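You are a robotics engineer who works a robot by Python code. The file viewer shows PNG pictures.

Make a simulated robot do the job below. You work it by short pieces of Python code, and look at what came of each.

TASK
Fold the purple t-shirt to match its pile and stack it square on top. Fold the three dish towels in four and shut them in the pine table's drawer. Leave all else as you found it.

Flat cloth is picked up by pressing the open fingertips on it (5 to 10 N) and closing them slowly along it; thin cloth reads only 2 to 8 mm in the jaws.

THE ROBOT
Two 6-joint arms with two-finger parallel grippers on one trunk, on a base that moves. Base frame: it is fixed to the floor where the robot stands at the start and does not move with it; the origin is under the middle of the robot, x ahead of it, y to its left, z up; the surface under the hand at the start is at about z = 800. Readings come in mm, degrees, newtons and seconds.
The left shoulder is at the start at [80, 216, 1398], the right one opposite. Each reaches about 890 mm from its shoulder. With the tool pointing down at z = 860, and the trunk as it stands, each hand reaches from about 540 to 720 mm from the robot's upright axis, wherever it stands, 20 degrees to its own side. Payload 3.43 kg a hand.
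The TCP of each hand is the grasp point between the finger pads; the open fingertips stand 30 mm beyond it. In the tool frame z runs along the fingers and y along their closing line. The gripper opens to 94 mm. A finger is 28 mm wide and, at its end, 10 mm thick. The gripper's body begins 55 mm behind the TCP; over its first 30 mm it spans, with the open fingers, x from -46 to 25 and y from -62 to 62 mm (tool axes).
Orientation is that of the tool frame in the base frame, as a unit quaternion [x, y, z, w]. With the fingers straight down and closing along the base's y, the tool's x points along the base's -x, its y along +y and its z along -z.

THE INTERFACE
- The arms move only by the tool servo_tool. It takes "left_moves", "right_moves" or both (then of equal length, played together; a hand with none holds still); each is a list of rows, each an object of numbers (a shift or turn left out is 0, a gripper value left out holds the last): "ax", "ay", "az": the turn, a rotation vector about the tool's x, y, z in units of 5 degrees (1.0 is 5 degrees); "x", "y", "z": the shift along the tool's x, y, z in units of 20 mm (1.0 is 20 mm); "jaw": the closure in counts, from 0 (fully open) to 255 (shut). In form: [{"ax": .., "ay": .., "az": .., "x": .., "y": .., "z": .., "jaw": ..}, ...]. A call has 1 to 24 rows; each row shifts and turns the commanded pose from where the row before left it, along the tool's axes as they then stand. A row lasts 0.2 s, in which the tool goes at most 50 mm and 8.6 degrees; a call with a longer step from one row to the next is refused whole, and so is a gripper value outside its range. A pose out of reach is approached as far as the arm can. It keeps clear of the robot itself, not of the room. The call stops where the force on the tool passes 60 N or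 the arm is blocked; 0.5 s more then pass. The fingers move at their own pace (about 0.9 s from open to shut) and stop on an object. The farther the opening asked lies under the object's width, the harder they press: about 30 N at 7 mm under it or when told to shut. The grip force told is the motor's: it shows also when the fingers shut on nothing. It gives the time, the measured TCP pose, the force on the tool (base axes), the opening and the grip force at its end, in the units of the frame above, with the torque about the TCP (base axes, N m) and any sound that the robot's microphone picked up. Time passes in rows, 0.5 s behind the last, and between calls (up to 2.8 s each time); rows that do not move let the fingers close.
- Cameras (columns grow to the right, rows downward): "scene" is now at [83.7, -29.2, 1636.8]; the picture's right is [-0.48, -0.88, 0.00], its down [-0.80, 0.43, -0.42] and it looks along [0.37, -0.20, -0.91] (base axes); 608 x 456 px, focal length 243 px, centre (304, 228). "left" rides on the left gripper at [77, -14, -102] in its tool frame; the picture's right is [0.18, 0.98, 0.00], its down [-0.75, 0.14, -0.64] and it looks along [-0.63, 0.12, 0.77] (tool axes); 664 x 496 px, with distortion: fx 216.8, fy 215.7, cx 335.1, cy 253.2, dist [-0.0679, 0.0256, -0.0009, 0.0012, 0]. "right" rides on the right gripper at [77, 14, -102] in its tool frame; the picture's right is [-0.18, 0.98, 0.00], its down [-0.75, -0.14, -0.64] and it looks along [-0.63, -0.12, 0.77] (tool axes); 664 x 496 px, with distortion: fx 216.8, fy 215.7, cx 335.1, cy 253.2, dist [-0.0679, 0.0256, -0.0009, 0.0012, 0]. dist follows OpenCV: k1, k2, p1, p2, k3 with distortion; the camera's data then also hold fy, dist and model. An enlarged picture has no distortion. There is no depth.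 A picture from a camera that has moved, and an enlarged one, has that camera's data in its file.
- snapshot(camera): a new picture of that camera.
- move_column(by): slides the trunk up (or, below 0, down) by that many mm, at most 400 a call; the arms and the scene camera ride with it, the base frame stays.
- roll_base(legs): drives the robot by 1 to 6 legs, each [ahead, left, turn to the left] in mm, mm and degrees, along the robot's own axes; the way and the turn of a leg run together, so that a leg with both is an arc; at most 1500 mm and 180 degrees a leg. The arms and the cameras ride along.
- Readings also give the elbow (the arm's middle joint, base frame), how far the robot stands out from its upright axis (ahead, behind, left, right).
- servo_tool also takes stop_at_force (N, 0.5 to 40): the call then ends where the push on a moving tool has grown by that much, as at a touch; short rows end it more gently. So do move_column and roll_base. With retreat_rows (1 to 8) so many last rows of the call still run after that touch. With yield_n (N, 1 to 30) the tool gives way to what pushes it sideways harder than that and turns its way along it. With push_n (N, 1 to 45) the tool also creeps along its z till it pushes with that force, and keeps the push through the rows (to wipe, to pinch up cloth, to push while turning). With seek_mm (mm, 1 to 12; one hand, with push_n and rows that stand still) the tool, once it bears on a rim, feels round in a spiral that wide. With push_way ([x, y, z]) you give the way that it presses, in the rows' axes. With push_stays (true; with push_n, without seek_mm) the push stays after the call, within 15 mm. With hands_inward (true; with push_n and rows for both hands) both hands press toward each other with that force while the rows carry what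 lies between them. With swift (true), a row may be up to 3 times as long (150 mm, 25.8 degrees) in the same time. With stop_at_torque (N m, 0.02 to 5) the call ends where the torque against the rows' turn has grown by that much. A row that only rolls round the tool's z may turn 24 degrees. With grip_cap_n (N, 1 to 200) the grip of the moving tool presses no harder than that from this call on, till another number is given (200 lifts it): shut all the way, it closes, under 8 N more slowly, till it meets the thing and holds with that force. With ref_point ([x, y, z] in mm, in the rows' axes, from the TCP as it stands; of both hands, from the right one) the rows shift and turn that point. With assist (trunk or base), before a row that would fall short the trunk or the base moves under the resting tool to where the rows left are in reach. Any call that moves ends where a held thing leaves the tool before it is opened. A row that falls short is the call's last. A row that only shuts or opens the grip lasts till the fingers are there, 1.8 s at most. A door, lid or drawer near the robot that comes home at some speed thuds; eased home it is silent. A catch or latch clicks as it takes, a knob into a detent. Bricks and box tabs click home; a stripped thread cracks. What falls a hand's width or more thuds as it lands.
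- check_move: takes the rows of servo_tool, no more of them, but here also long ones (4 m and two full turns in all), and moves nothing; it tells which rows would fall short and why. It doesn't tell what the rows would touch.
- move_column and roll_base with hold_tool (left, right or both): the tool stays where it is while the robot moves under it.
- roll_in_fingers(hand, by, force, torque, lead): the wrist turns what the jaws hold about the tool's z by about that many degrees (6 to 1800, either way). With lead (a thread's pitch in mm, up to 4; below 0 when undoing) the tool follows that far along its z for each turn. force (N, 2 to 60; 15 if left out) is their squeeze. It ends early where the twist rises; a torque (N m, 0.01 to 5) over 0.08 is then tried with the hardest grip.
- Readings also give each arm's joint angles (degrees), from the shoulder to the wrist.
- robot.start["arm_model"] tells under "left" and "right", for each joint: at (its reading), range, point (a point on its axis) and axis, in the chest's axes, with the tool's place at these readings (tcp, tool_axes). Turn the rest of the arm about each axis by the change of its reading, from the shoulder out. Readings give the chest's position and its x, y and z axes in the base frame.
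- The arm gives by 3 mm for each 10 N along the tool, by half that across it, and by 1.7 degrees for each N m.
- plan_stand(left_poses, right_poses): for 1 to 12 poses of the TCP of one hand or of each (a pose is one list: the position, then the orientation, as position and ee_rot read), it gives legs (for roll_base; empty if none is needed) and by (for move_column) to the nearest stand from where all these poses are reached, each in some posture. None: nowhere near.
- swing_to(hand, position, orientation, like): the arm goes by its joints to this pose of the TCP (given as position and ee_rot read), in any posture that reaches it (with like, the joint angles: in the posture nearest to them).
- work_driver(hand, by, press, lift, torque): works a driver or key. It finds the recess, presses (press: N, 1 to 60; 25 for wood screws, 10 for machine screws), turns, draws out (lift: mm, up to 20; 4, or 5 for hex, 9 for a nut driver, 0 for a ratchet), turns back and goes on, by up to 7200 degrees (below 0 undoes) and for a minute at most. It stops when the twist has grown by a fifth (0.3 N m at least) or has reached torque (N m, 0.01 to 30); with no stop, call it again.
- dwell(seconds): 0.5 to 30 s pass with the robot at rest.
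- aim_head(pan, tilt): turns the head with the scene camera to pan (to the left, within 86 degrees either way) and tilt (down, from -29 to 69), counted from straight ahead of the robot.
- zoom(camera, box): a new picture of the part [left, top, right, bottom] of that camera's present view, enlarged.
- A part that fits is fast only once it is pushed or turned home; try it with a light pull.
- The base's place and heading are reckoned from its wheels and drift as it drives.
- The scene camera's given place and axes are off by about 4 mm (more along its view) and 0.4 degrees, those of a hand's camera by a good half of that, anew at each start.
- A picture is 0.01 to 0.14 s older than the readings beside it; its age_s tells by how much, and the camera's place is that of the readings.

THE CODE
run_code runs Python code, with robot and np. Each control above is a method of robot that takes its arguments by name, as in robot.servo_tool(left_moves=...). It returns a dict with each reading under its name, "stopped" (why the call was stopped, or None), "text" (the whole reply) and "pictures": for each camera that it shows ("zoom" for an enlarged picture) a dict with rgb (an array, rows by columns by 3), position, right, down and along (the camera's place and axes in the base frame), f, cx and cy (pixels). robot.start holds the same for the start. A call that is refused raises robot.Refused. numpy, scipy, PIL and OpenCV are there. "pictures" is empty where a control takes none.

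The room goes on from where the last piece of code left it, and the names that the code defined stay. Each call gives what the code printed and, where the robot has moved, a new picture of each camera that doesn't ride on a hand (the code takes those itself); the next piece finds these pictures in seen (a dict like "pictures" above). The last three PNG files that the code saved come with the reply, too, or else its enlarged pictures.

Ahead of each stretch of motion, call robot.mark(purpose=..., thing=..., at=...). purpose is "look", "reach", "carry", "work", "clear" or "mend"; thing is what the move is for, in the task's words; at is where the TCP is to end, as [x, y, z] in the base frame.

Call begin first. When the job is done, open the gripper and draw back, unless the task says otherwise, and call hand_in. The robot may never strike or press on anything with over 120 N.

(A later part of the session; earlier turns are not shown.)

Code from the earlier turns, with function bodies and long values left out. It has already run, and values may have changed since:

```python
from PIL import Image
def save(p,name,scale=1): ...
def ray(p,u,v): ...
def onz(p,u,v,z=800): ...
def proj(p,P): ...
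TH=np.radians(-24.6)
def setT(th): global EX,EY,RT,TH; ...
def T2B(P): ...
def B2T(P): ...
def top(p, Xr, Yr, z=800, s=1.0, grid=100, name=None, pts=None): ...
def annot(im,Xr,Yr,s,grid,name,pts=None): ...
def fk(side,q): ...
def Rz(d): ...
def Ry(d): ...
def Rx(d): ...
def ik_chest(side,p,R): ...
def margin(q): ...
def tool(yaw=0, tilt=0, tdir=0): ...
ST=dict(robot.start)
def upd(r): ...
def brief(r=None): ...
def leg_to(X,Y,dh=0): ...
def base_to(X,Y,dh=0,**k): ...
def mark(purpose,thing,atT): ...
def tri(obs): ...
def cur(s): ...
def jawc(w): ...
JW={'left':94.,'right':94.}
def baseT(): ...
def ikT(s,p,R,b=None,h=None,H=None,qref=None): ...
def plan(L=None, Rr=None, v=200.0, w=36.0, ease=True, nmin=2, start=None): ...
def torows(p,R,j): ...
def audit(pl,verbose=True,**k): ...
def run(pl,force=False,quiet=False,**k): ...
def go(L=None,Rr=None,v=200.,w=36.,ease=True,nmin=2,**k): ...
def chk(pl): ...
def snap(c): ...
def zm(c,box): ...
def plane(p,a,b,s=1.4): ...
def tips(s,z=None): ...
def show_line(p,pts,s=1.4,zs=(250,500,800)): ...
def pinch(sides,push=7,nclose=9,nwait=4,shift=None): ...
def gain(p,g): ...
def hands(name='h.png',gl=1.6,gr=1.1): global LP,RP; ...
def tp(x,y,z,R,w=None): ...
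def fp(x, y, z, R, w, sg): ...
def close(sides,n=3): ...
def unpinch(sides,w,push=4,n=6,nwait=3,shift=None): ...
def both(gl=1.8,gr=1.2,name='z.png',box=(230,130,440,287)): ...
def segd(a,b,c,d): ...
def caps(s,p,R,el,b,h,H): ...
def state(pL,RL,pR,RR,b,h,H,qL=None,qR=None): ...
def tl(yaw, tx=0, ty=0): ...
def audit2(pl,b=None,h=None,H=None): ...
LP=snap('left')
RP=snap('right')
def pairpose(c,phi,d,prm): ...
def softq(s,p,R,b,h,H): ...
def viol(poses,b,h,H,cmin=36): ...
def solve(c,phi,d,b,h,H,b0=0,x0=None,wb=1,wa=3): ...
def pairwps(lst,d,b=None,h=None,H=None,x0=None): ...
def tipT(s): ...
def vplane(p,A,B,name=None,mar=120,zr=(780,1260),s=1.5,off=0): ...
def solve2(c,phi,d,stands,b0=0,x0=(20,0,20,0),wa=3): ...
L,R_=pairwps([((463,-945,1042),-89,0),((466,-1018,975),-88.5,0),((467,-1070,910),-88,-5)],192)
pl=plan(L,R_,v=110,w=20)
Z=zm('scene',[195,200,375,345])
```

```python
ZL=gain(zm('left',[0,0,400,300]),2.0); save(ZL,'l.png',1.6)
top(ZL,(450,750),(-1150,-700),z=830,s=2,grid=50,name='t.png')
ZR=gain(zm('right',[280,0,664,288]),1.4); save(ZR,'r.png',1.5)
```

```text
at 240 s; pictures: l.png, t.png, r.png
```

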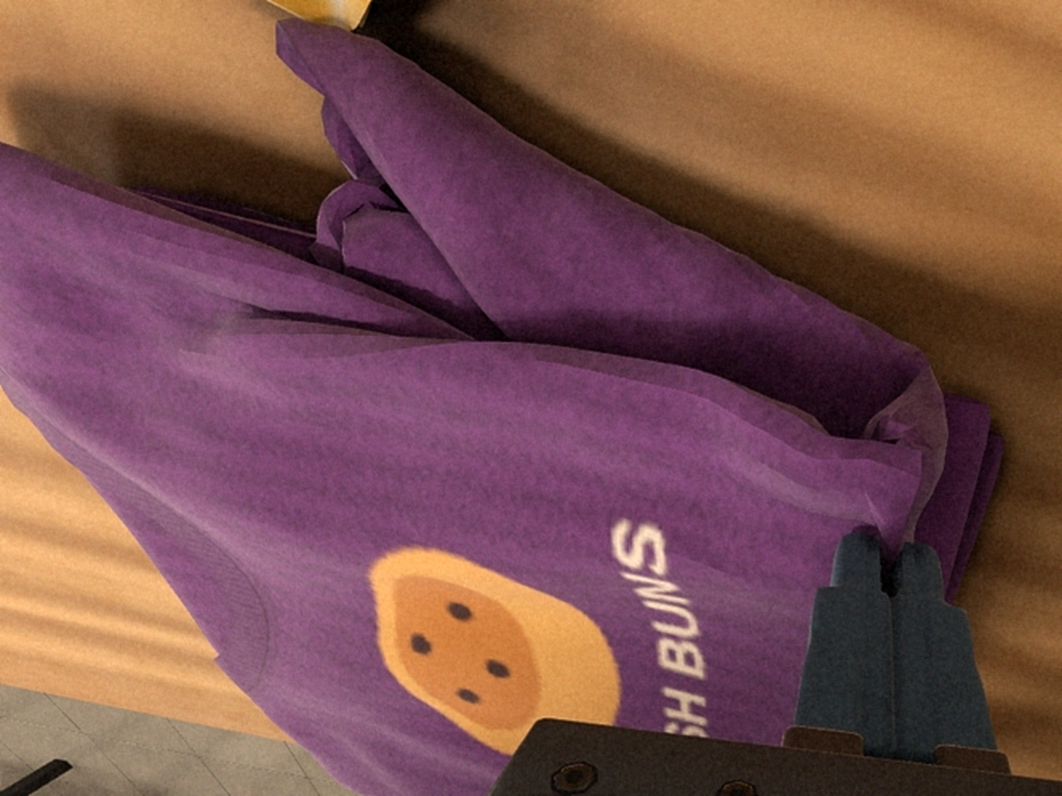

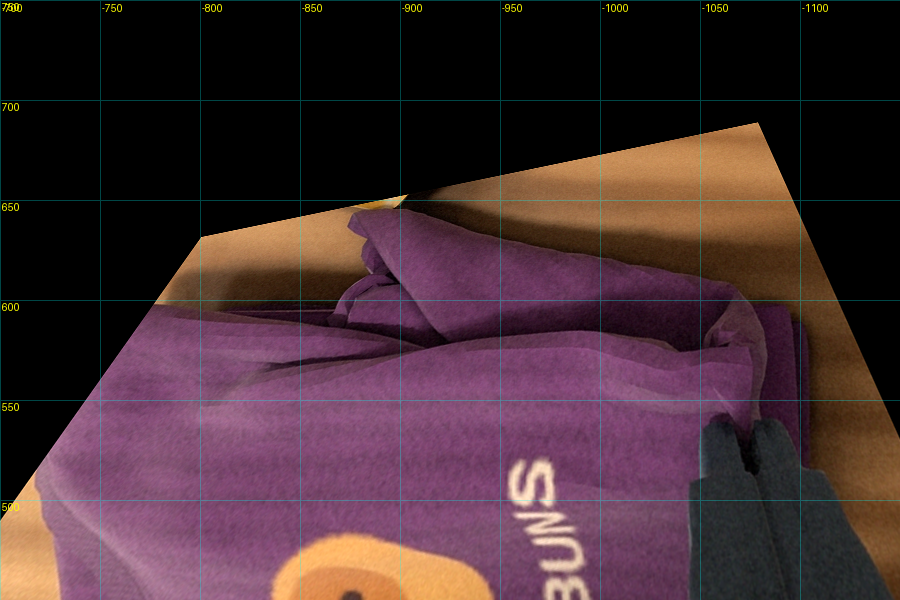

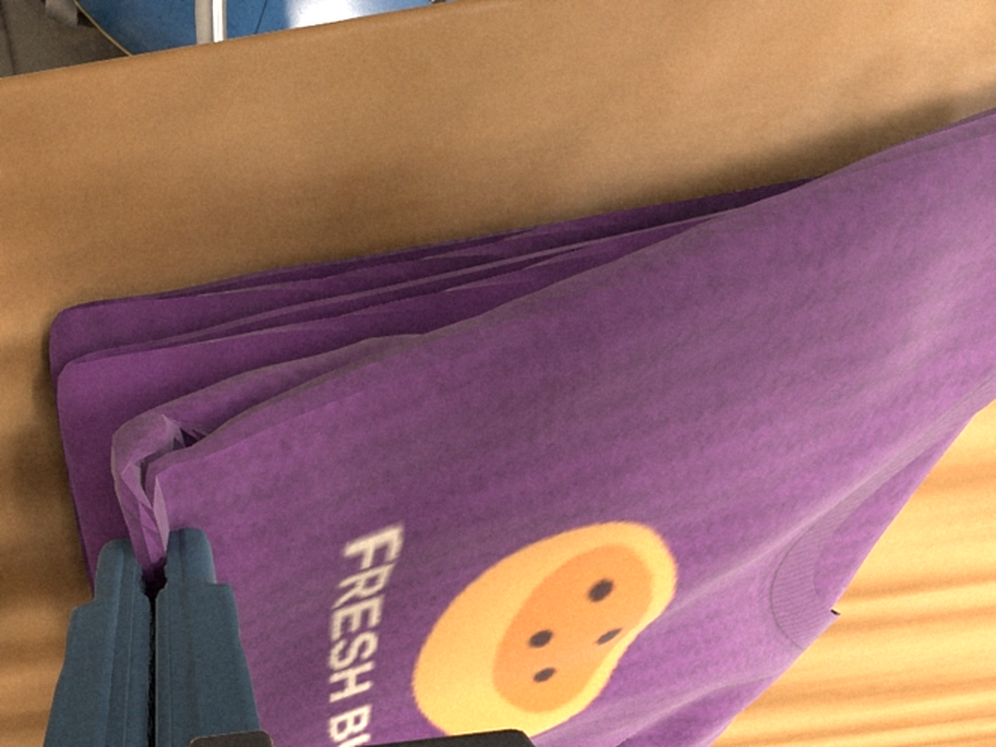

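```python
O=np.zeros(3)
def T2B(P): return np.asarray(P,float)@RT.T+O
def B2T(P): return (np.asarray(P,float)-O)@RT
def brief(r=None):
    r=r or ST; b,h=baseT()
    print('t',r.get('time'),'stopped',r.get('stopped'),'base',b.round(1),round(h,1),'H',ST['chest position'][2])
    for s in ['left','right']:
        print(' ',s,'tip',tipT(s).round(1),'F',(np.array(ST[s+'_ft_force'])@RT).round(1),'w',ST[s+'_grip_width'],'gf',ST[s+'_finger_force'],'q',np.round(ST[s+'_joint angles']).astype(int))
    for l in r.get('text','').split('\n'):
        k=l.split(':')[0]
        if not(k.startswith(('left_','right_','time','trunk travel','robot x','stands out','chest','head pan','left joints allow','right joints allow'))): print('  >',l)
def rereg(seen_pt,true_pt,dth=0.):
    # the table point true_pt now appears at seen_pt, and the table appears turned by dth degrees
    global O
    Pb=T2B([seen_pt[0],seen_pt[1],0]); setT(TH+np.radians(dth)); O=Pb-np.array([true_pt[0],true_pt[1],0])@RT.T
rereg((255,-1258),(283,-1255),-0.3); brief()
L,R_=pairwps([((500,-1062,1000),-85),((515,-1075,1120),-76,10),((535,-1095,1235),-62,25)],190)
pl=plan(L,R_,v=140,w=25); audit(pl); audit2(pl); chk(pl)
```

```text
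t 239.4 stopped None base [  39.4 -802.3] -29.2 H 1504.4
  left tip [  590.4 -1062.2   910.1] F [ 0.2  0.7 -1.3] w 4.2 gf 30.3 q [ -20   42    0   34   -3  -79 -128]
  right tip [  398.3 -1069.2   910.5] F [ 1.6  0.3 -1. ] w 5.9 gf 11.5 q [-20   6   0  90   5 -97 -11]
   (500, -1062, 1000) -85 [-0. -0.  0.  1.] 0.0
   (515, -1075, 1120) -76 [11. -0. 27. 11.] 0.0
   (535, -1095, 1235) -62 [31. -1. 46.  3.] 0.0
 audit left rows 16 margin (np.float64(3.8), 13, array([ -12.,   32.,    0.,   99.,   11., -111., -112.])) elbow z 1215 jump 11 end q [ -10.   32.    0.  108.   13. -111. -105.]
 audit right rows 16 margin (np.float64(2.2), 7, array([ -29.,    8.,    0.,  114.,  -13., -113.,  -16.])) elbow z 1149 jump 6 end q [ -35.   16.    0.  126.  -44. -111.  -51.]
 clearance [66, 63, 61, 60, 61, 62, 64, 66, 70, 73, 76, 79, 81, 84, 86, 88, 89]
every row is in reach
at 240 s; pictures: scene
```

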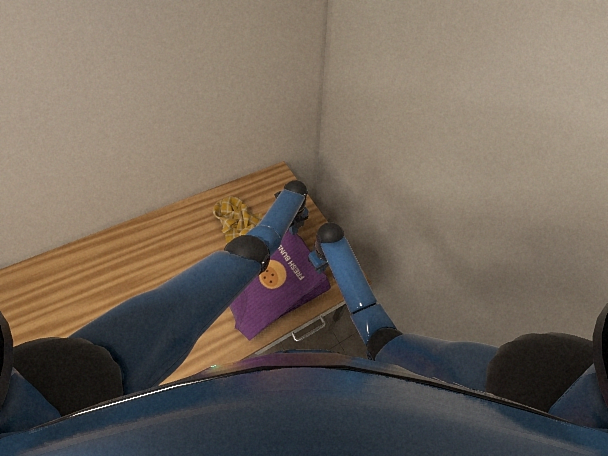

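```python
L,R_=pairwps([((497,-1062,1000),-86),((505,-1080,1120),-78,10),((518,-1110,1240),-66,25)],190)
pl=plan(L,R_,v=140,w=25); audit(pl)
mark('mend','purple t-shirt',L[-1][0]); run(pl)
hands()
ZL=gain(zm('left',[170,30,430,225]),2.0); ZR=gain(zm('right',[240,10,500,205]),1.4)
Image.fromarray(np.hstack([ZL['rgb'],ZR['rgb']])).save('z.png')
```

```text
(497, -1062, 1000) -86 [-0. -0.  0.  1.] 0.0
   (505, -1080, 1120) -78 [11.  0. 29. 11.] 0.0
   (518, -1110, 1240) -66 [31.  0. 49.  4.] 0.0
 audit left rows 16 margin (np.float64(3.8), 13, array([ -14.,   32.,    0.,   98.,   10., -111., -114.])) elbow z 1217 jump 11 end q [ -13.   33.    0.  107.   13. -111. -106.]
 audit right rows 16 margin (np.float64(2.1), 7, array([ -29.,    7.,    0.,  115.,  -13., -113.,  -14.])) elbow z 1148 jump 6 end q [ -35.   14.    0.  129.  -48. -111.  -49.]
t 243.6 stopped None base [  39.4 -802.3] -29.2 H 1504.4
  left tip [  605.4 -1072.4  1240.1] F [ 1.4 -1.2 -0.3] w 3.8 gf 29.9 q [ -13   33    0  107   12 -112 -106]
  right tip [  430.8 -1148.9  1239.1] F [ 0.7  2.8 -0.8] w 4.9 gf 29.9 q [ -36   14    0  129  -49 -111  -49]
  err left [ 0.5 -1.3  0.3] 0.6
  err right [-0.3 -0.2 -0.9] 0.4
at 245 s; pictures: scene, h.png, z.png
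```

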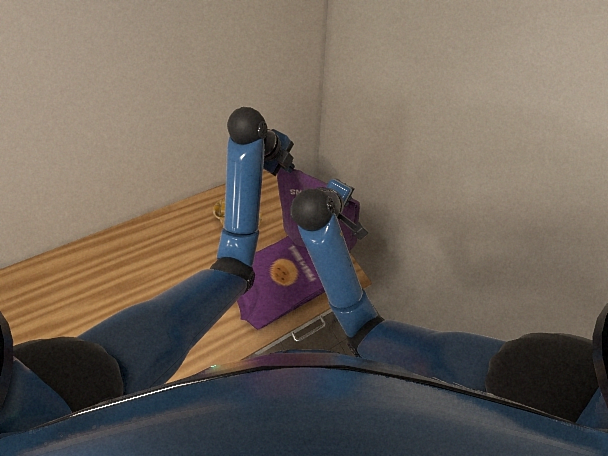

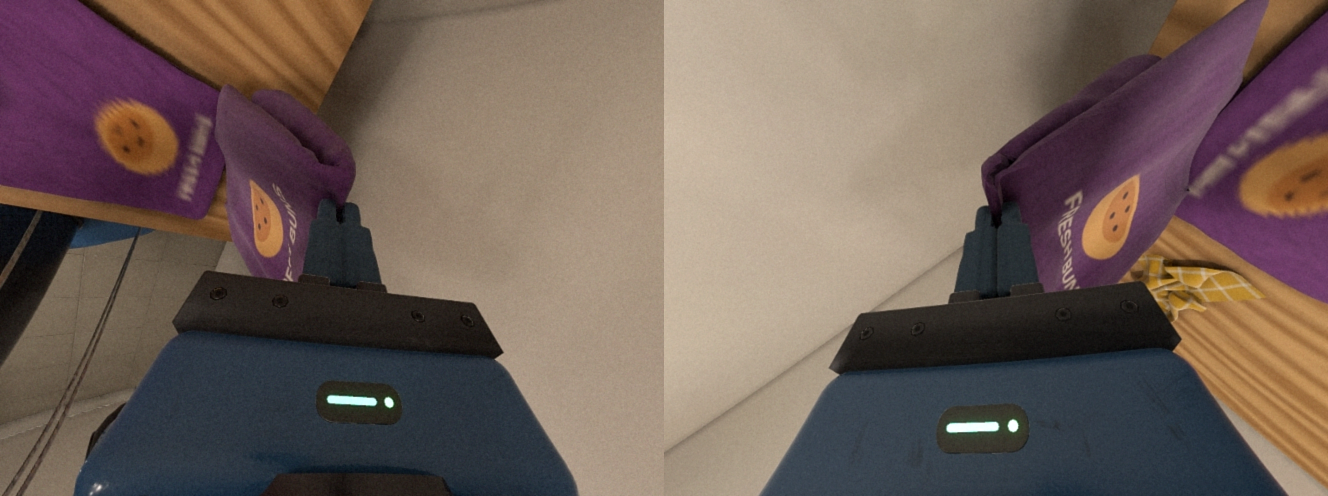

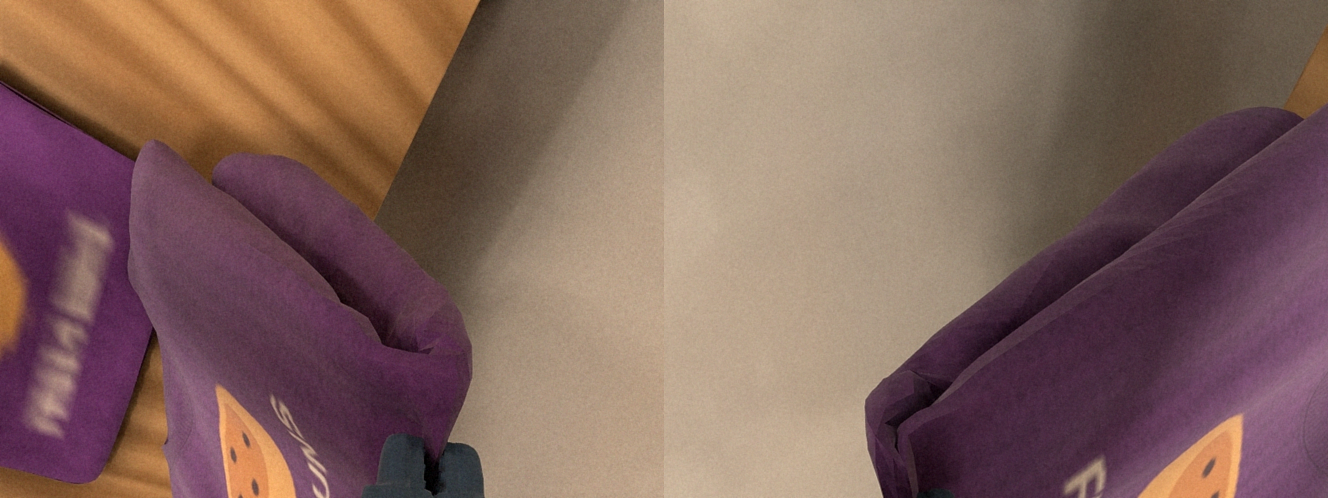

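```python
mark('mend','purple t-shirt',[605,-80,1265])
r=base_to(40,180,-30); brief(r)
upd(robot.dwell(seconds=1.0))
L,R_=pairwps([((505,-175,1215),-80,20),((497,-240,1150),-88,15),((495,-320,1075),-89,10)],190)
pl=plan(L,R_,v=120,w=22); audit(pl); audit2(pl); chk(pl)
```

```text
t 252.1 stopped None base [ 23.3 174.2] -29.7 H 1504.4
  left tip [ 585.  -101.3 1239.9] F [ 0.2 -0.7 -1.1] w 3.8 gf 29.9 q [ -13   33    0  107   13 -111 -106]
  right tip [ 409.  -176.1 1239.3] F [2.2 2.4 0.7] w 4.9 gf 30.3 q [ -35   14    0  129  -49 -111  -49]
   (505, -175, 1215) -80 [19. -0. 47.  8.] 0.0
   (497, -240, 1150) -88 [15.  0. 34.  8.] 0.0
   (495, -320, 1075) -89 [30.  6. 14.  2.] 0.0
 audit left rows 15 margin (np.float64(3.2), 2, array([ -14.,   38.,    0.,   98.,   13., -112., -110.])) elbow z 1222 jump 8 end q [ -25.   56.    0.   30.   13.  -58. -128.]
 audit right rows 15 margin (np.float64(2.9), 6, array([ -31.,   14.,    0.,  122.,  -46., -112.,  -34.])) elbow z 1161 jump 5 end q [  -2.   21.    0.   98.  -12. -111.  -34.]
 clearance [82, 79, 73, 65, 57, 49, 45, 44, 44, 46, 52, 59, 67, 75, 85, 84]
every row is in reach
at 254 s; pictures: scene
```

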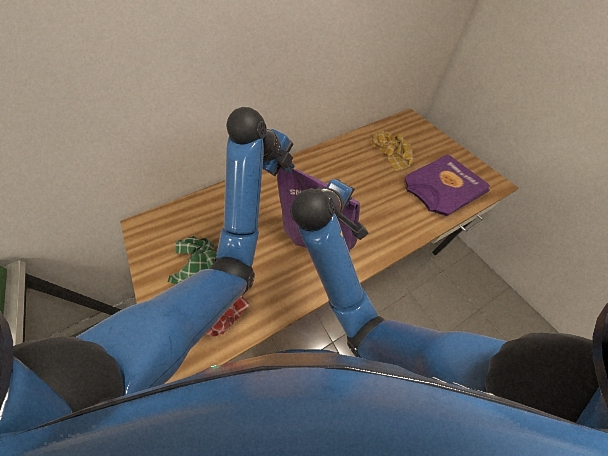

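```python
b0_,h0_=baseT()
x,v=solve2((495,-245,1075),-89,190,[(b0_,h0_,1504),((35,0),-29,1504),((50,-200),-28,1504)]); print(x,v)
L,R_=pairwps([((500,-152,1210),-80,20),((496,-198,1142),-88,10)],190)
l,r_=pairpose((495,-245,1075),-89,190,x); L.append(l); R_.append(r_)
pl=plan(L,R_,v=120,w=25); ok=audit(pl); audit2(pl); chk(pl)
```

```text
[ 17.   7. -10.  18.] [np.float64(0.0), np.float64(0.0), np.float64(0.0)]
   (500, -152, 1210) -80 [22.  2. 48. 10.] 0.0
   (496, -198, 1142) -88 [10. -0. 31. 12.] 0.0
 audit left rows 17 margin (np.float64(3.5), 2, array([ -14.,   36.,    0.,  100.,   13., -112., -112.])) elbow z 1222 jump 9 end q [ -24.   48.    0.   50.    4.  -80. -125.]
 audit right rows 17 margin (np.float64(3.0), 5, array([ -35.,   12.,    0.,  124.,  -46., -112.,  -30.])) elbow z 1154 jump 6 end q [   5.   14.    0.  107.   20. -111.  -27.]
 clearance [82, 77, 69, 60, 50, 47, 46, 47, 52, 66, 79, 92, 105, 114, 118, 117, 116, 116]
every row is in reach
at 254 s; pictures: scene
```

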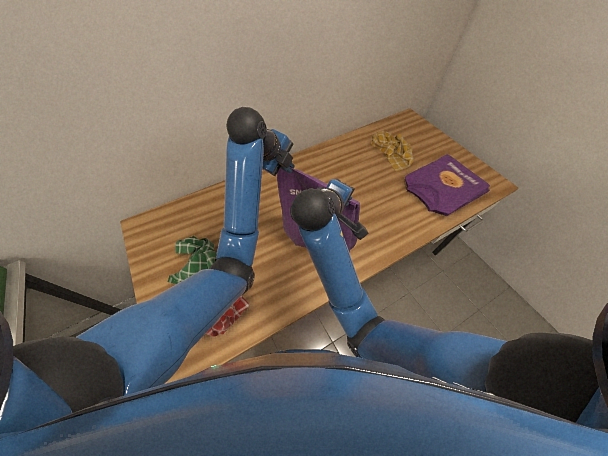

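```python
mark('mend','purple t-shirt',L[-1][0]); run(pl,quiet=True)
r=base_to(50,-170,-28,hold_tool='both'); brief(r)
L,R_=pairwps([((495,-340,1000),-89,0),((495,-430,915),-89,0)],191)
pl=plan(L,R_,v=120,w=25); ok=audit(pl); audit2(pl); chk(pl)
hands()
```

```text
t 265.2 stopped None base [  56.1 -172.4] -28.1 H 1504.4
  left tip [ 597.2 -241.2 1075. ] F [ 1.3 -0.6 -0.9] w 3.8 gf 29.6 q [   3    8    0  116   13 -110 -148]
  right tip [ 407.4 -245.2 1075. ] F [ 0.4 -3.  -0.2] w 4.5 gf 30.1 q [ -48    2    0  123    4 -105   20]
   (495, -340, 1000) -89 [-1.  1. -0.  2.] 0.0
   (495, -430, 915) -89 [0. 0. 0. 0.] 0.0
 audit left rows 12 margin (np.float64(5.4), 0, array([   4.,    8.,    0.,  116.,   13., -110., -148.])) elbow z 1151 jump 8 end q [ -20.   34.    0.   49.   -0.  -83. -131.]
 audit right rows 12 margin (np.float64(4.0), 6, array([ -37.,    4.,    0.,  109.,    0., -111.,    8.])) elbow z 1144 jump 3 end q [-23.   3.   0.  95.  -0. -98.  -6.]
 clearance [49, 47, 45, 43, 43, 44, 42, 44, 46, 49, 52, 56, 58]
every row is in reach
at 266 s; pictures: scene, h.png
```

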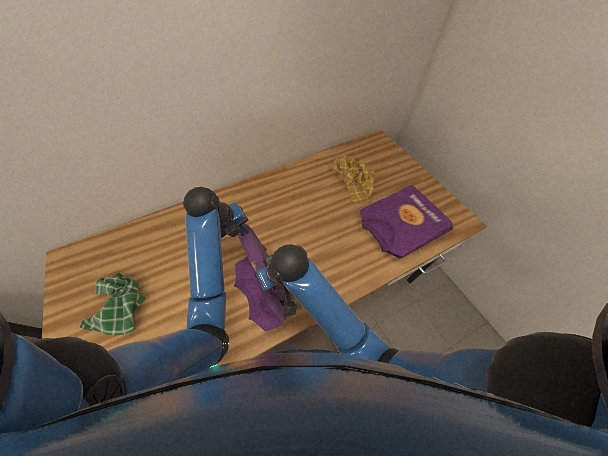

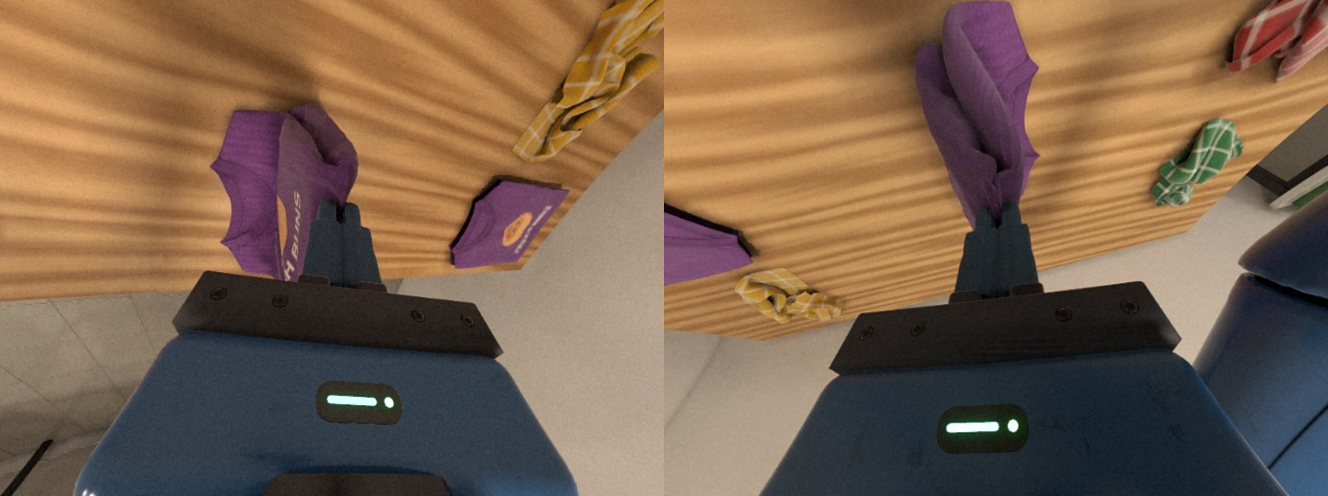

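```python
L,R_=pairwps([((497,-315,1055),-89,0),((497,-385,985),-89,0),((497,-440,900),-89,0)],192)
pl=plan(L,R_,v=120,w=25); ok=audit(pl); audit2(pl)
mark('mend','purple t-shirt',[593,-660,930]); run(pl,quiet=True)
hands('h0.png')
r=base_to(56,-385,-28); brief(r)
hands()
```

```text
(497, -315, 1055) -89 [ 8.  3. -5. 11.] 0.0
   (497, -385, 985) -89 [ 0. -0.  0. -0.] 0.0
   (497, -440, 900) -89 [ 0. -0. -0. -0.] 0.0
 audit left rows 13 margin (np.float64(4.0), 3, array([  -6.,   15.,    0.,  106.,    6., -111., -142.])) elbow z 1151 jump 10 end q [ -21.   39.    0.   38.    0.  -77. -130.]
 audit right rows 13 margin (np.float64(3.0), 5, array([ -36.,    3.,    0.,  118.,    3., -112.,    8.])) elbow z 1144 jump 4 end q [-22.   3.   0.  91.   0. -95.  -7.]
 clearance [49, 50, 51, 51, 52, 53, 56, 59, 50, 50, 53, 56, 61, 63]
t 271.7 stopped None base [  57.5 -383.9] -27.5 H 1504.4
  left tip [ 593.4 -652.   899.3] F [ 1.5  1.3 -1.1] w 3.8 gf 30.4 q [ -21   39    0   37    0  -76 -130]
  right tip [ 401.5 -656.   899.8] F [ 1.7 -1.2 -0.1] w 4.5 gf 30.1 q [-21   3   0  92   0 -95  -8]
at 272 s; pictures: scene, h0.png, h.png
```

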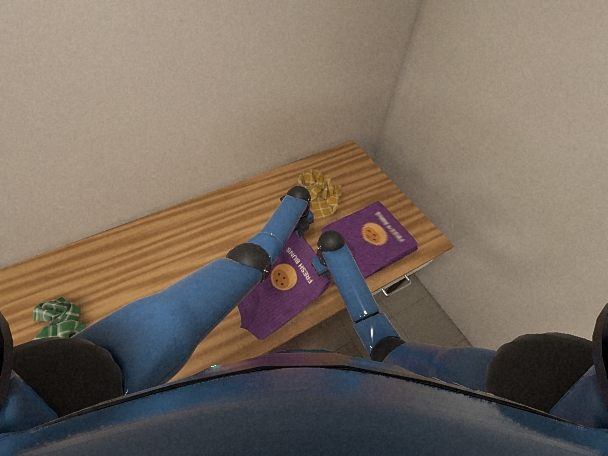

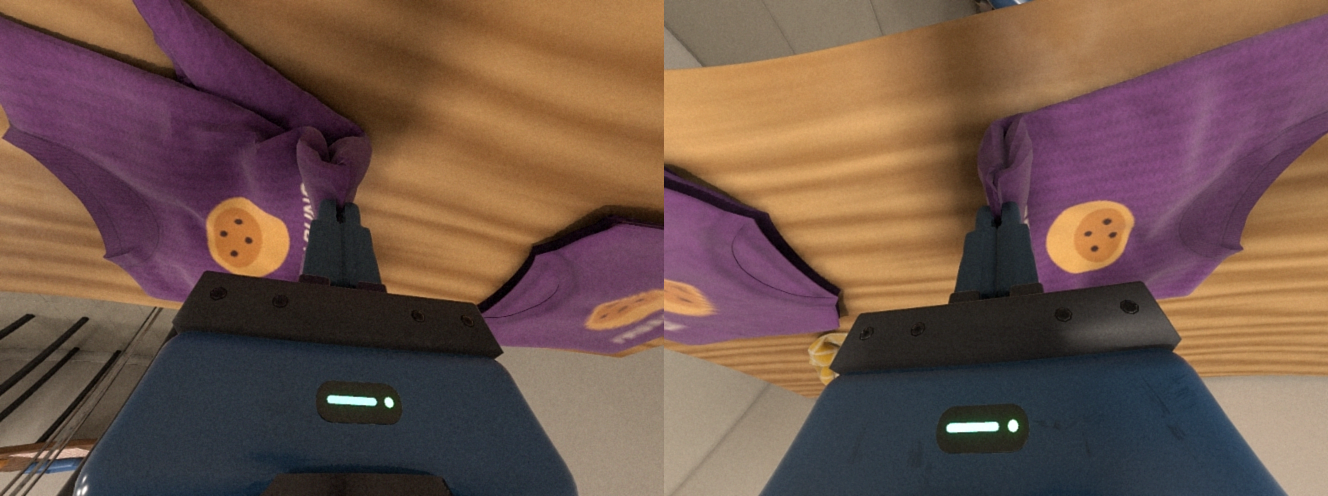

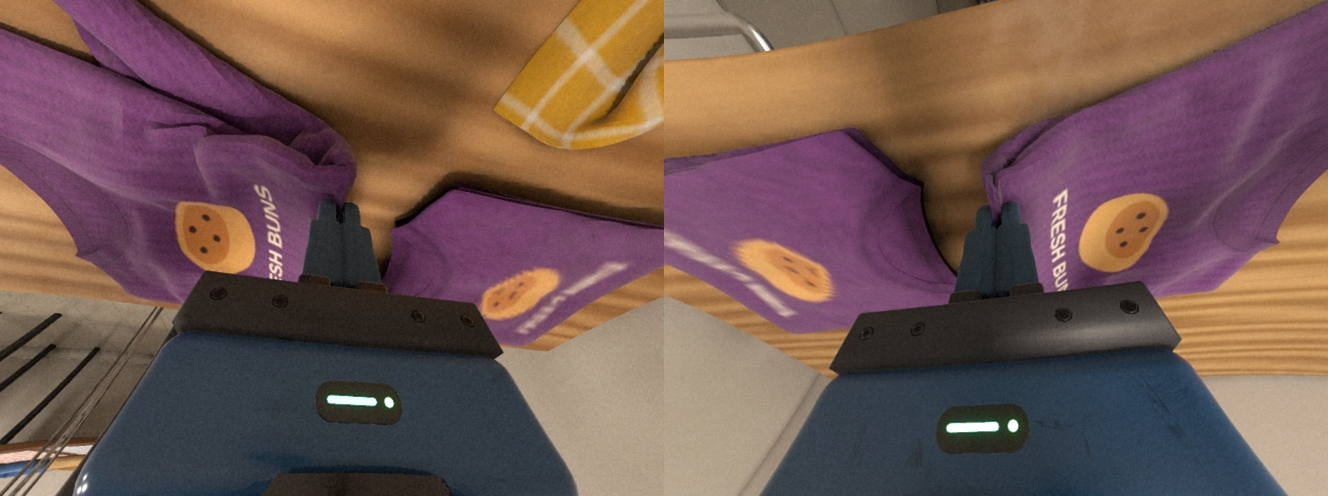

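```python
mark('mend','purple t-shirt',[593,-690,853])
upd(robot.move_column(by=-74))
r=base_to(57,-422,-27.5); brief(r)
pL,pR=tipT('left'),tipT('right')
L=[tp(pL[0],pL[1]-2,pL[2]-2,tl(-179,0,3),16),tp(pL[0],pL[1]-4,pL[2]+6,tl(-179,0,0),34),tp(pL[0],pL[1]-2,pL[2]+30,tl(-179),40),tp(pL[0],pL[1]+25,900,tl(-179),40)]
R_=[tp(pR[0],pR[1]-2,pR[2]-2,tl(1,0,3),16),tp(pR[0],pR[1]-4,pR[2]+6,tl(1,0,0),34),tp(pR[0],pR[1]-2,pR[2]+30,tl(1),40),tp(pR[0],pR[1]+25,900,tl(1),40)]
pl=plan(L,R_,v=50,w=15); audit(pl); run(pl)
hands()
Z=zm('scene',[215,175,395,345]); save(gain(Z,1.4),'z.png',1.5)
```

```text
t 275.2 stopped None base [  55.3 -417.8] -28.2 H 1430.3
  left tip [ 592.1 -691.8  825.2] F [ 0.5  0.4 -0.4] w 3.8 gf 29.4 q [ -21   39    0   37    0  -76 -130]
  right tip [ 400.7 -695.4  825.5] F [1.4 1.4 1.7] w 4.5 gf 30.1 q [-21   3   0  92   0 -95  -8]
 audit left rows 11 margin (np.float64(6.1), 1, array([ -22.,   45.,    0.,   26.,   -1.,  -72., -129.])) elbow z 1142 jump 8 end q [ -20.   32.    0.   64.    0.  -95. -131.]
 audit right rows 11 margin (np.float64(7.0), 11, array([ -24.,    4.,    0.,  104.,   -0., -108.,   -5.])) elbow z 1071 jump 2 end q [ -24.    4.    0.  104.   -0. -108.   -5.]
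t 278.6 stopped None base [  55.2 -417.3] -28.1 H 1430.3
  left tip [ 592.  -663.7  900.8] F [ 0.9 -0.2 -0.4] w 40.9 gf 0.1 q [ -20   31    0   66    0  -96 -132]
  right tip [ 400.7 -666.9  900.9] F [ 1.4 -0.9  0.7] w 40.2 gf 0.0 q [ -25    4    0  104    0 -108   -4]
  err left [-0.2  3.1  0.8] 0.3
  err right [0.2 3.6 0.9] 0.4
at 279 s; pictures: scene, h.png, z.png
```

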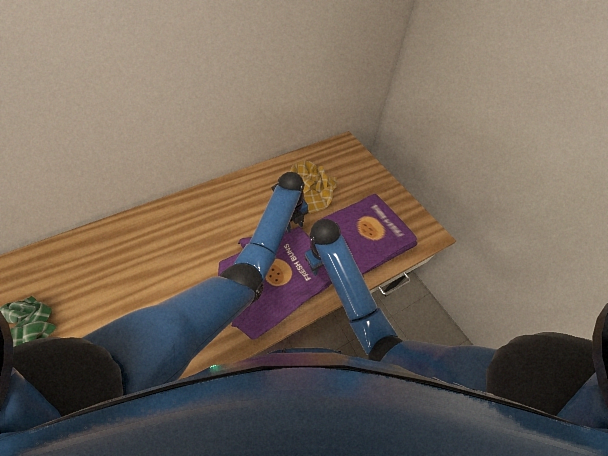

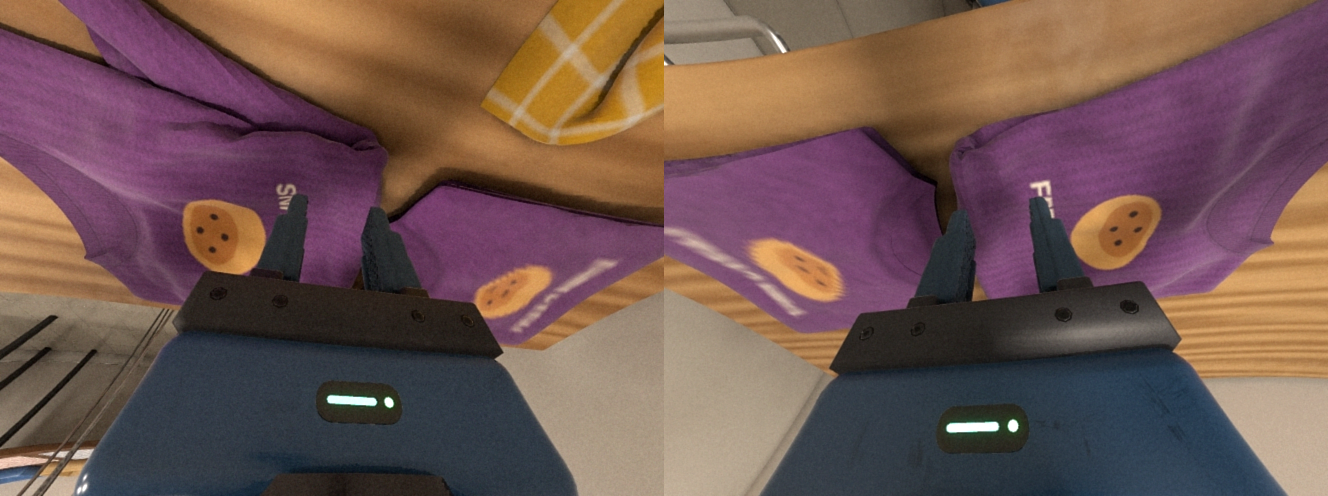

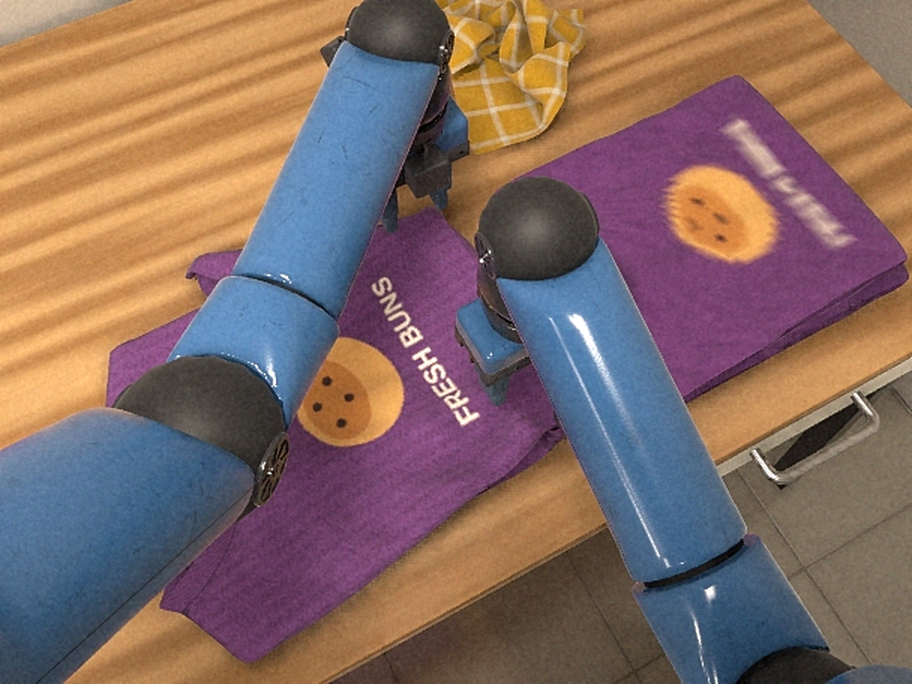

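```python
top(gain(Z,1.3),(270,720),(-1150,-250),z=818,s=1.25,grid=50,name='s.png')
top(gain(LP,1.9),(270,720),(-800,-250),z=818,s=1.8,grid=50,name='l.png',pts=tips('left'))
top(gain(RP,1.3),(270,720),(-800,-250),z=818,s=1.8,grid=50,name='r.png',pts=tips('right'));
```

```text
at 279 s; pictures: s.png, l.png, r.png
```

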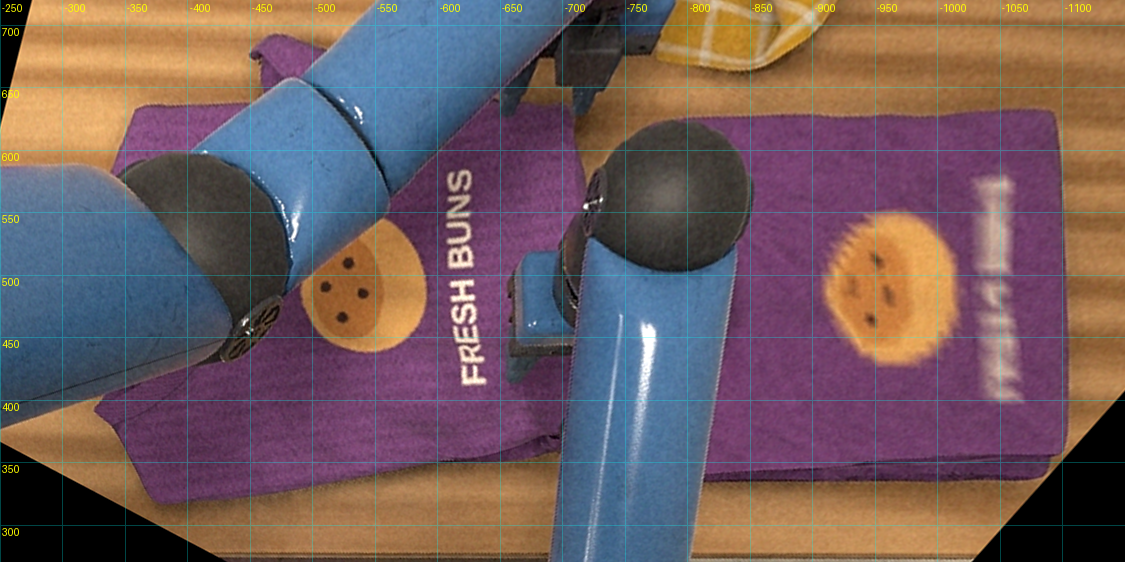

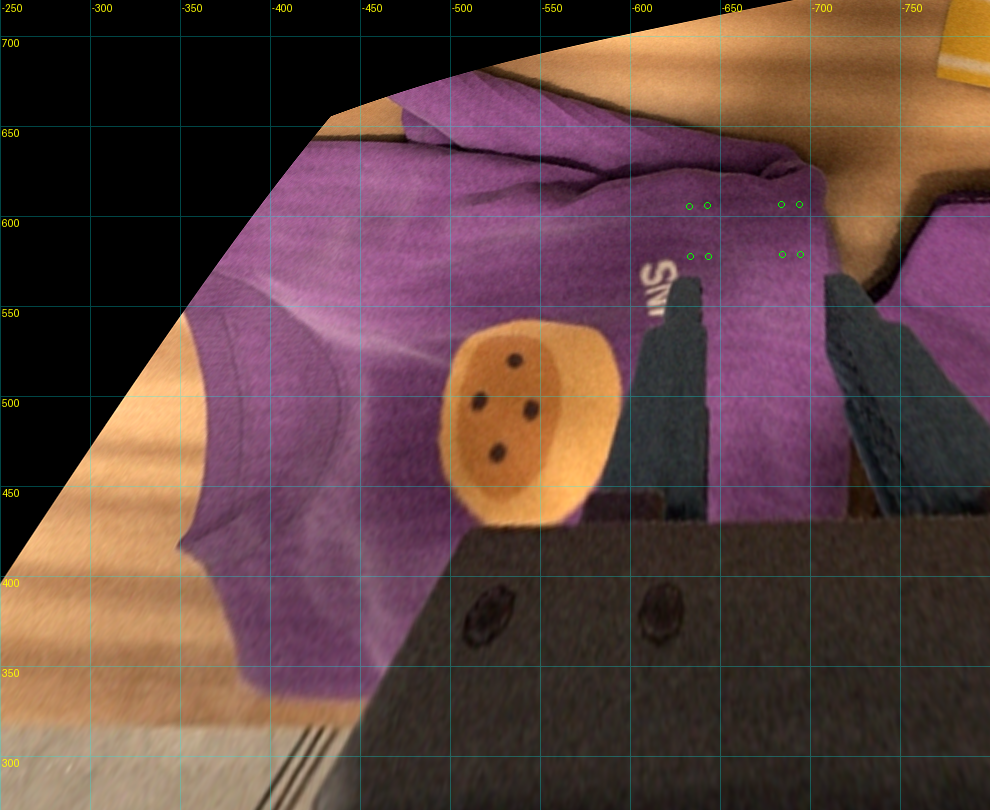

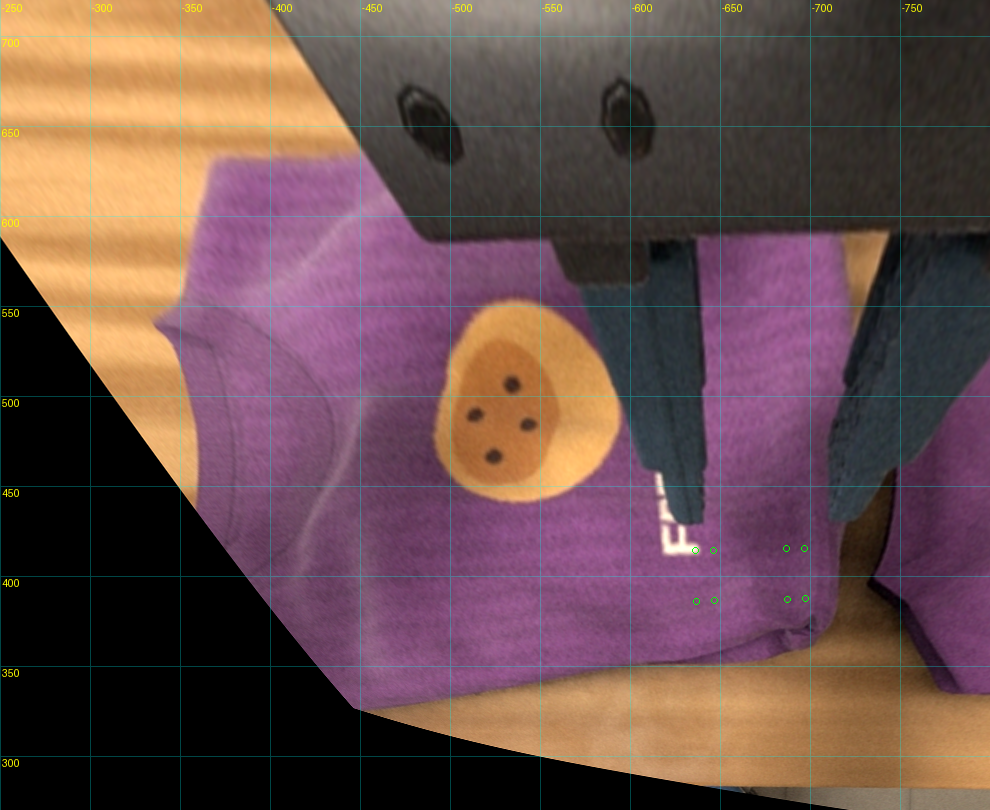

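```python
mark('mend','purple t-shirt',[597,-372,880])
r=base_to(60,-195,-28); brief(r)
L=[tp(597,-374,850,tl(-175),36)]; R_=[tp(364,-386,850,tl(-20),36)]
pl=plan(L,R_,v=150); audit(pl); audit2(pl); run(pl)
hands()
top(gain(LP,1.9),(490,690),(-480,-260),z=808,s=3,grid=50,name='l.png',pts=tips('left'))
top(gain(RP,1.3),(280,480),(-480,-260),z=808,s=3,grid=50,name='r.png',pts=tips('right'));
```

```text
t 281.1 stopped None base [  56.3 -197.4] -27.6 H 1430.4
  left tip [ 594.9 -437.4  901.5] F [ 1.3 -0.5 -1.6] w 40.9 gf 0.2 q [ -20   31    0   65    0  -96 -132]
  right tip [ 403.5 -440.2  901.2] F [ 0.2 -2.2  0.9] w 40.2 gf 0.0 q [ -25    4    0  104    0 -108   -4]
 audit left rows 4 margin (np.float64(19.1), 0, array([ -19.,   31.,    0.,   65.,    0.,  -96., -132.])) elbow z 1113 jump 3 end q [ -14.   23.    0.   68.   -0.  -92. -133.]
 audit right rows 4 margin (np.float64(6.6), 0, array([ -25.,    4.,    0.,  104.,   -0., -108.,   -3.])) elbow z 1067 jump 10 end q [ -34.   -3.    0.  103.    0. -100.   27.]
 clearance [52, 57, 64, 72, 75]
t 283.1 stopped None base [  56.2 -197.6] -27.6 H 1430.3
  left tip [ 597.2 -373.9  850.5] F [ 0.7 -0.7 -1. ] w 36.0 gf 0.1 q [ -14   23    0   69    0  -92 -133]
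  right tip [ 363.9 -387.2  849.8] F [ 0.8 -0.2 -0.2] w 37.1 gf 0.0 q [ -34   -3    0  103    0 -100   26]
  err left [0.1 0.  0.5] 0.4
  err right [-0.1 -1.2 -0.2] 0.1
at 283 s; pictures: scene, h.png, l.png, r.png
```

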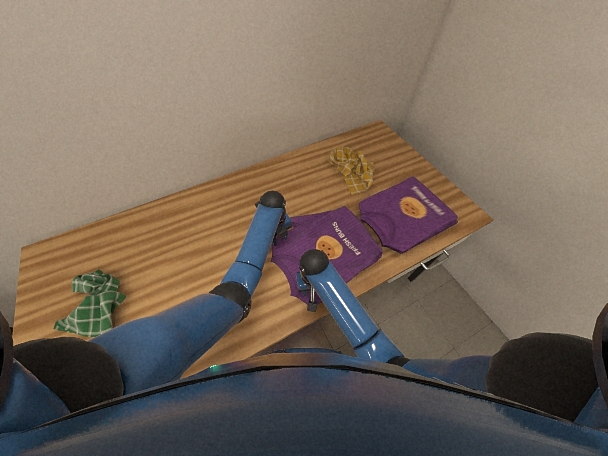

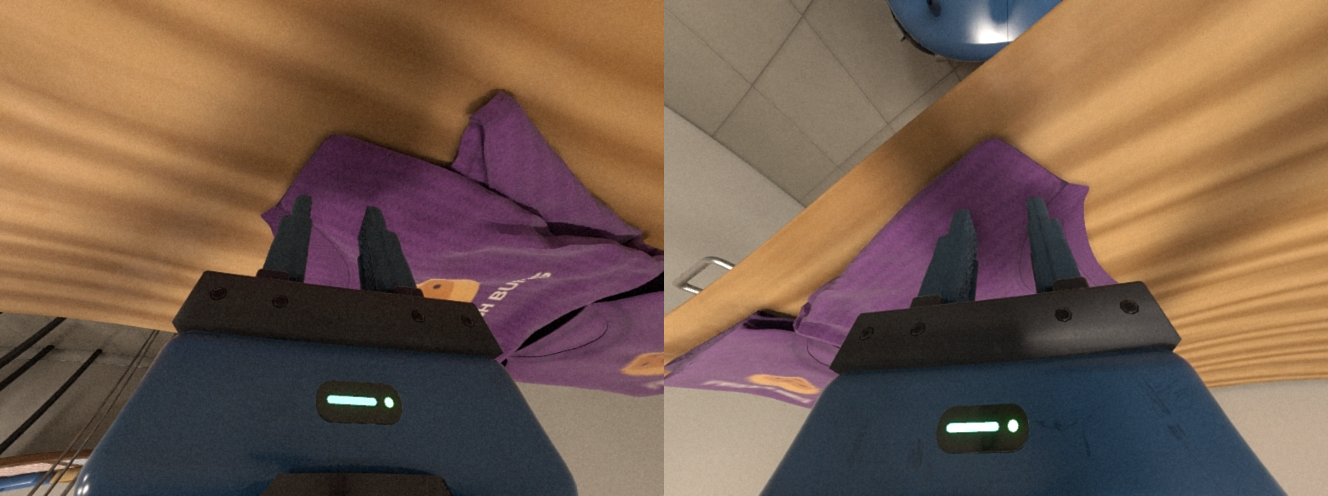

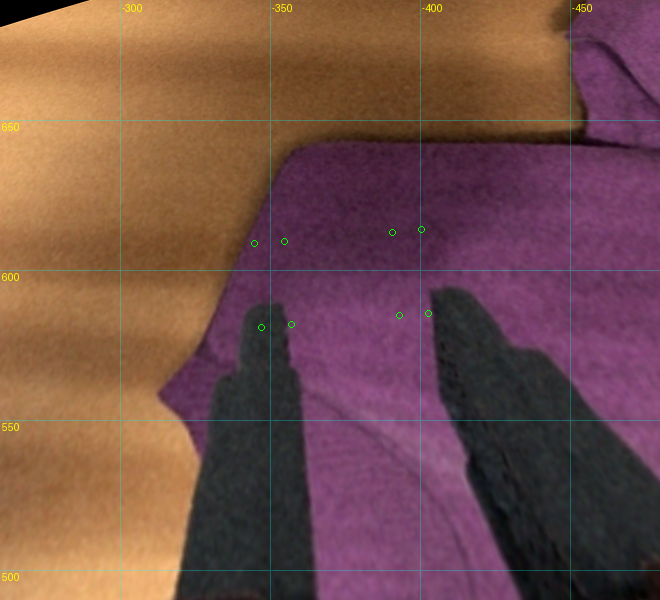

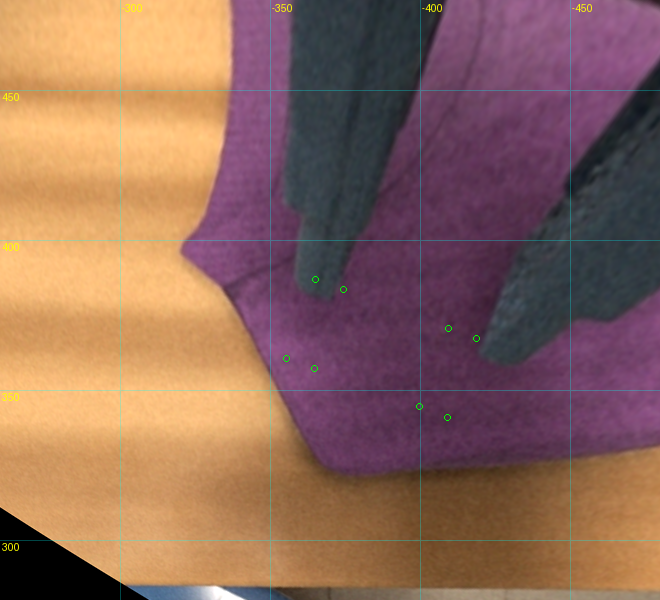

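```python
def pinch(sides,push=7,nclose=9,nwait=4,shift=None):
    for attempt in range(3):
        mv={}
        for s in sides:
            w0=JW[s] if attempt==0 else max(ST[s+'_grip_width']-2,0); nc=nclose if attempt==0 else max(3,int(w0/5)); rows=[dict(jaw=jawc(w0)) for _ in range(nwait if attempt==0 else 1)]
            mv[s+'_moves']=(w0,rows)
        nc=nclose if attempt==0 else max(3,int(max(v[0] for v in mv.values())/5))
        for k,(w0,rows) in list(mv.items()):
            mv[k]=rows+[dict(jaw=jawc(w0*(1-(i+1)/nc))) for i in range(nc)]+[dict(jaw=255)]*2
        r=upd(robot.servo_tool(push_n=push,**mv))
        if not r['stopped']: break
        print('  (pinch stopped:',r['stopped'],')')
    for s in sides: JW[s]=0.
    brief(r); return r
mark('mend','purple t-shirt',[591,-360,836])
go([tp(592,-361,814,tl(-195),36)],[tp(366,-371,814,tl(15),36)],v=70,quiet=True)
pinch(['left','right'],push=8,nclose=8,nwait=5)
mark('mend','purple t-shirt',[596,-420,960])
L=[tp(592,-368,835,tl(-192)),tp(596,-420,930,tl(-182))]; R_=[tp(367,-378,835,tl(12)),tp(372,-428,930,tl(2,4))]
pl=plan(L,R_,v=110); audit(pl); run(pl)
hands()
```

```text
t 291.7 stopped None base [  56.2 -197.6] -27.6 H 1430.3
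  left tip [ 592.1 -362.9  803.1] F [-0.1 -0.3  7.9] w 2.4 gf 30.2 q [ -13   22    0   61    0  -84 -154]
  right tip [ 366.9 -371.1  803.2] F [ 2.4 -3.3  7.2] w 0.0 gf 23.2 q [-37  -2   0  93   0 -92  -6]
 audit left rows 8 margin (np.float64(12.5), 8, array([ -18.,   29.,    0.,   73.,    0., -103., -136.])) elbow z 1109 jump 4 end q [ -18.   29.    0.   73.    0. -103. -136.]
 audit right rows 8 margin (np.float64(4.6), 8, array([ -27.,   -2.,    0.,  116.,    0., -110.,   -2.])) elbow z 1067 jump 4 end q [ -27.   -2.    0.  116.    0. -110.   -2.]
t 294.0 stopped None base [  56.1 -197.6] -27.6 H 1430.3
  left tip [ 596.6 -418.9  925.5] F [ 1.1  0.2 -0.3] w 2.4 gf 30.3 q [ -18   29    0   73    0 -102 -136]
  right tip [ 371.1 -428.6  926.4] F [ 0.7 -1.5  0.1] w 0.0 gf 23.8 q [ -27   -3    0  116    0 -110   -3]
  err left [ 0.7  0.8 -4.5] 0.5
  err right [-1.  -0.7 -3.6] 0.4
at 294 s; pictures: scene, h.png
```

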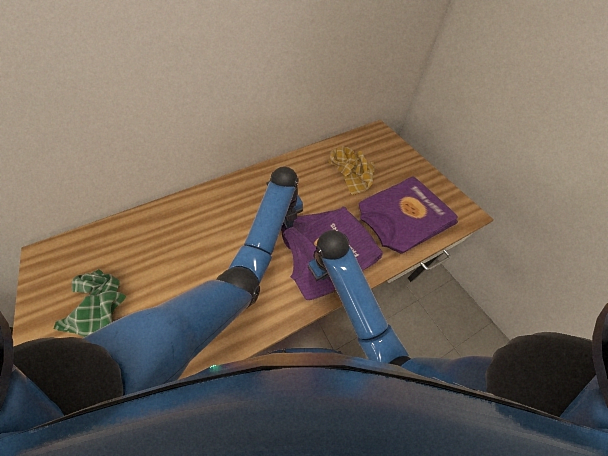

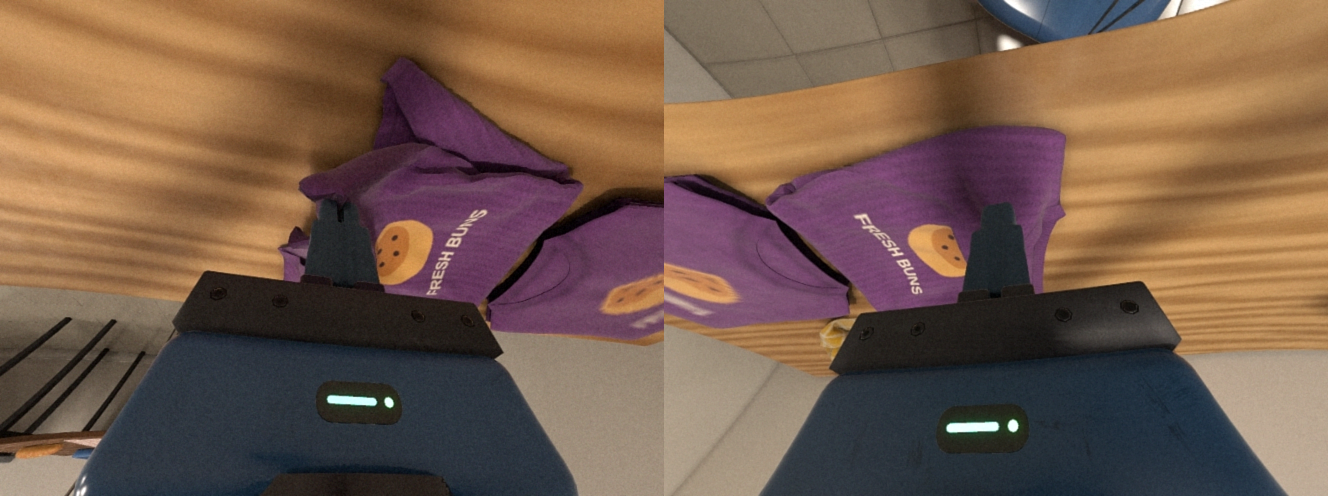

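```python
top(gain(RP,1.3),(280,560),(-560,-280),z=808,s=2.6,grid=50,name='r.png',pts=tips('right'))
save(gain(zm('scene',[255,190,405,305]),1.4),'s.png',1.5)
```

```text
at 294 s; pictures: r.png, s.png
```

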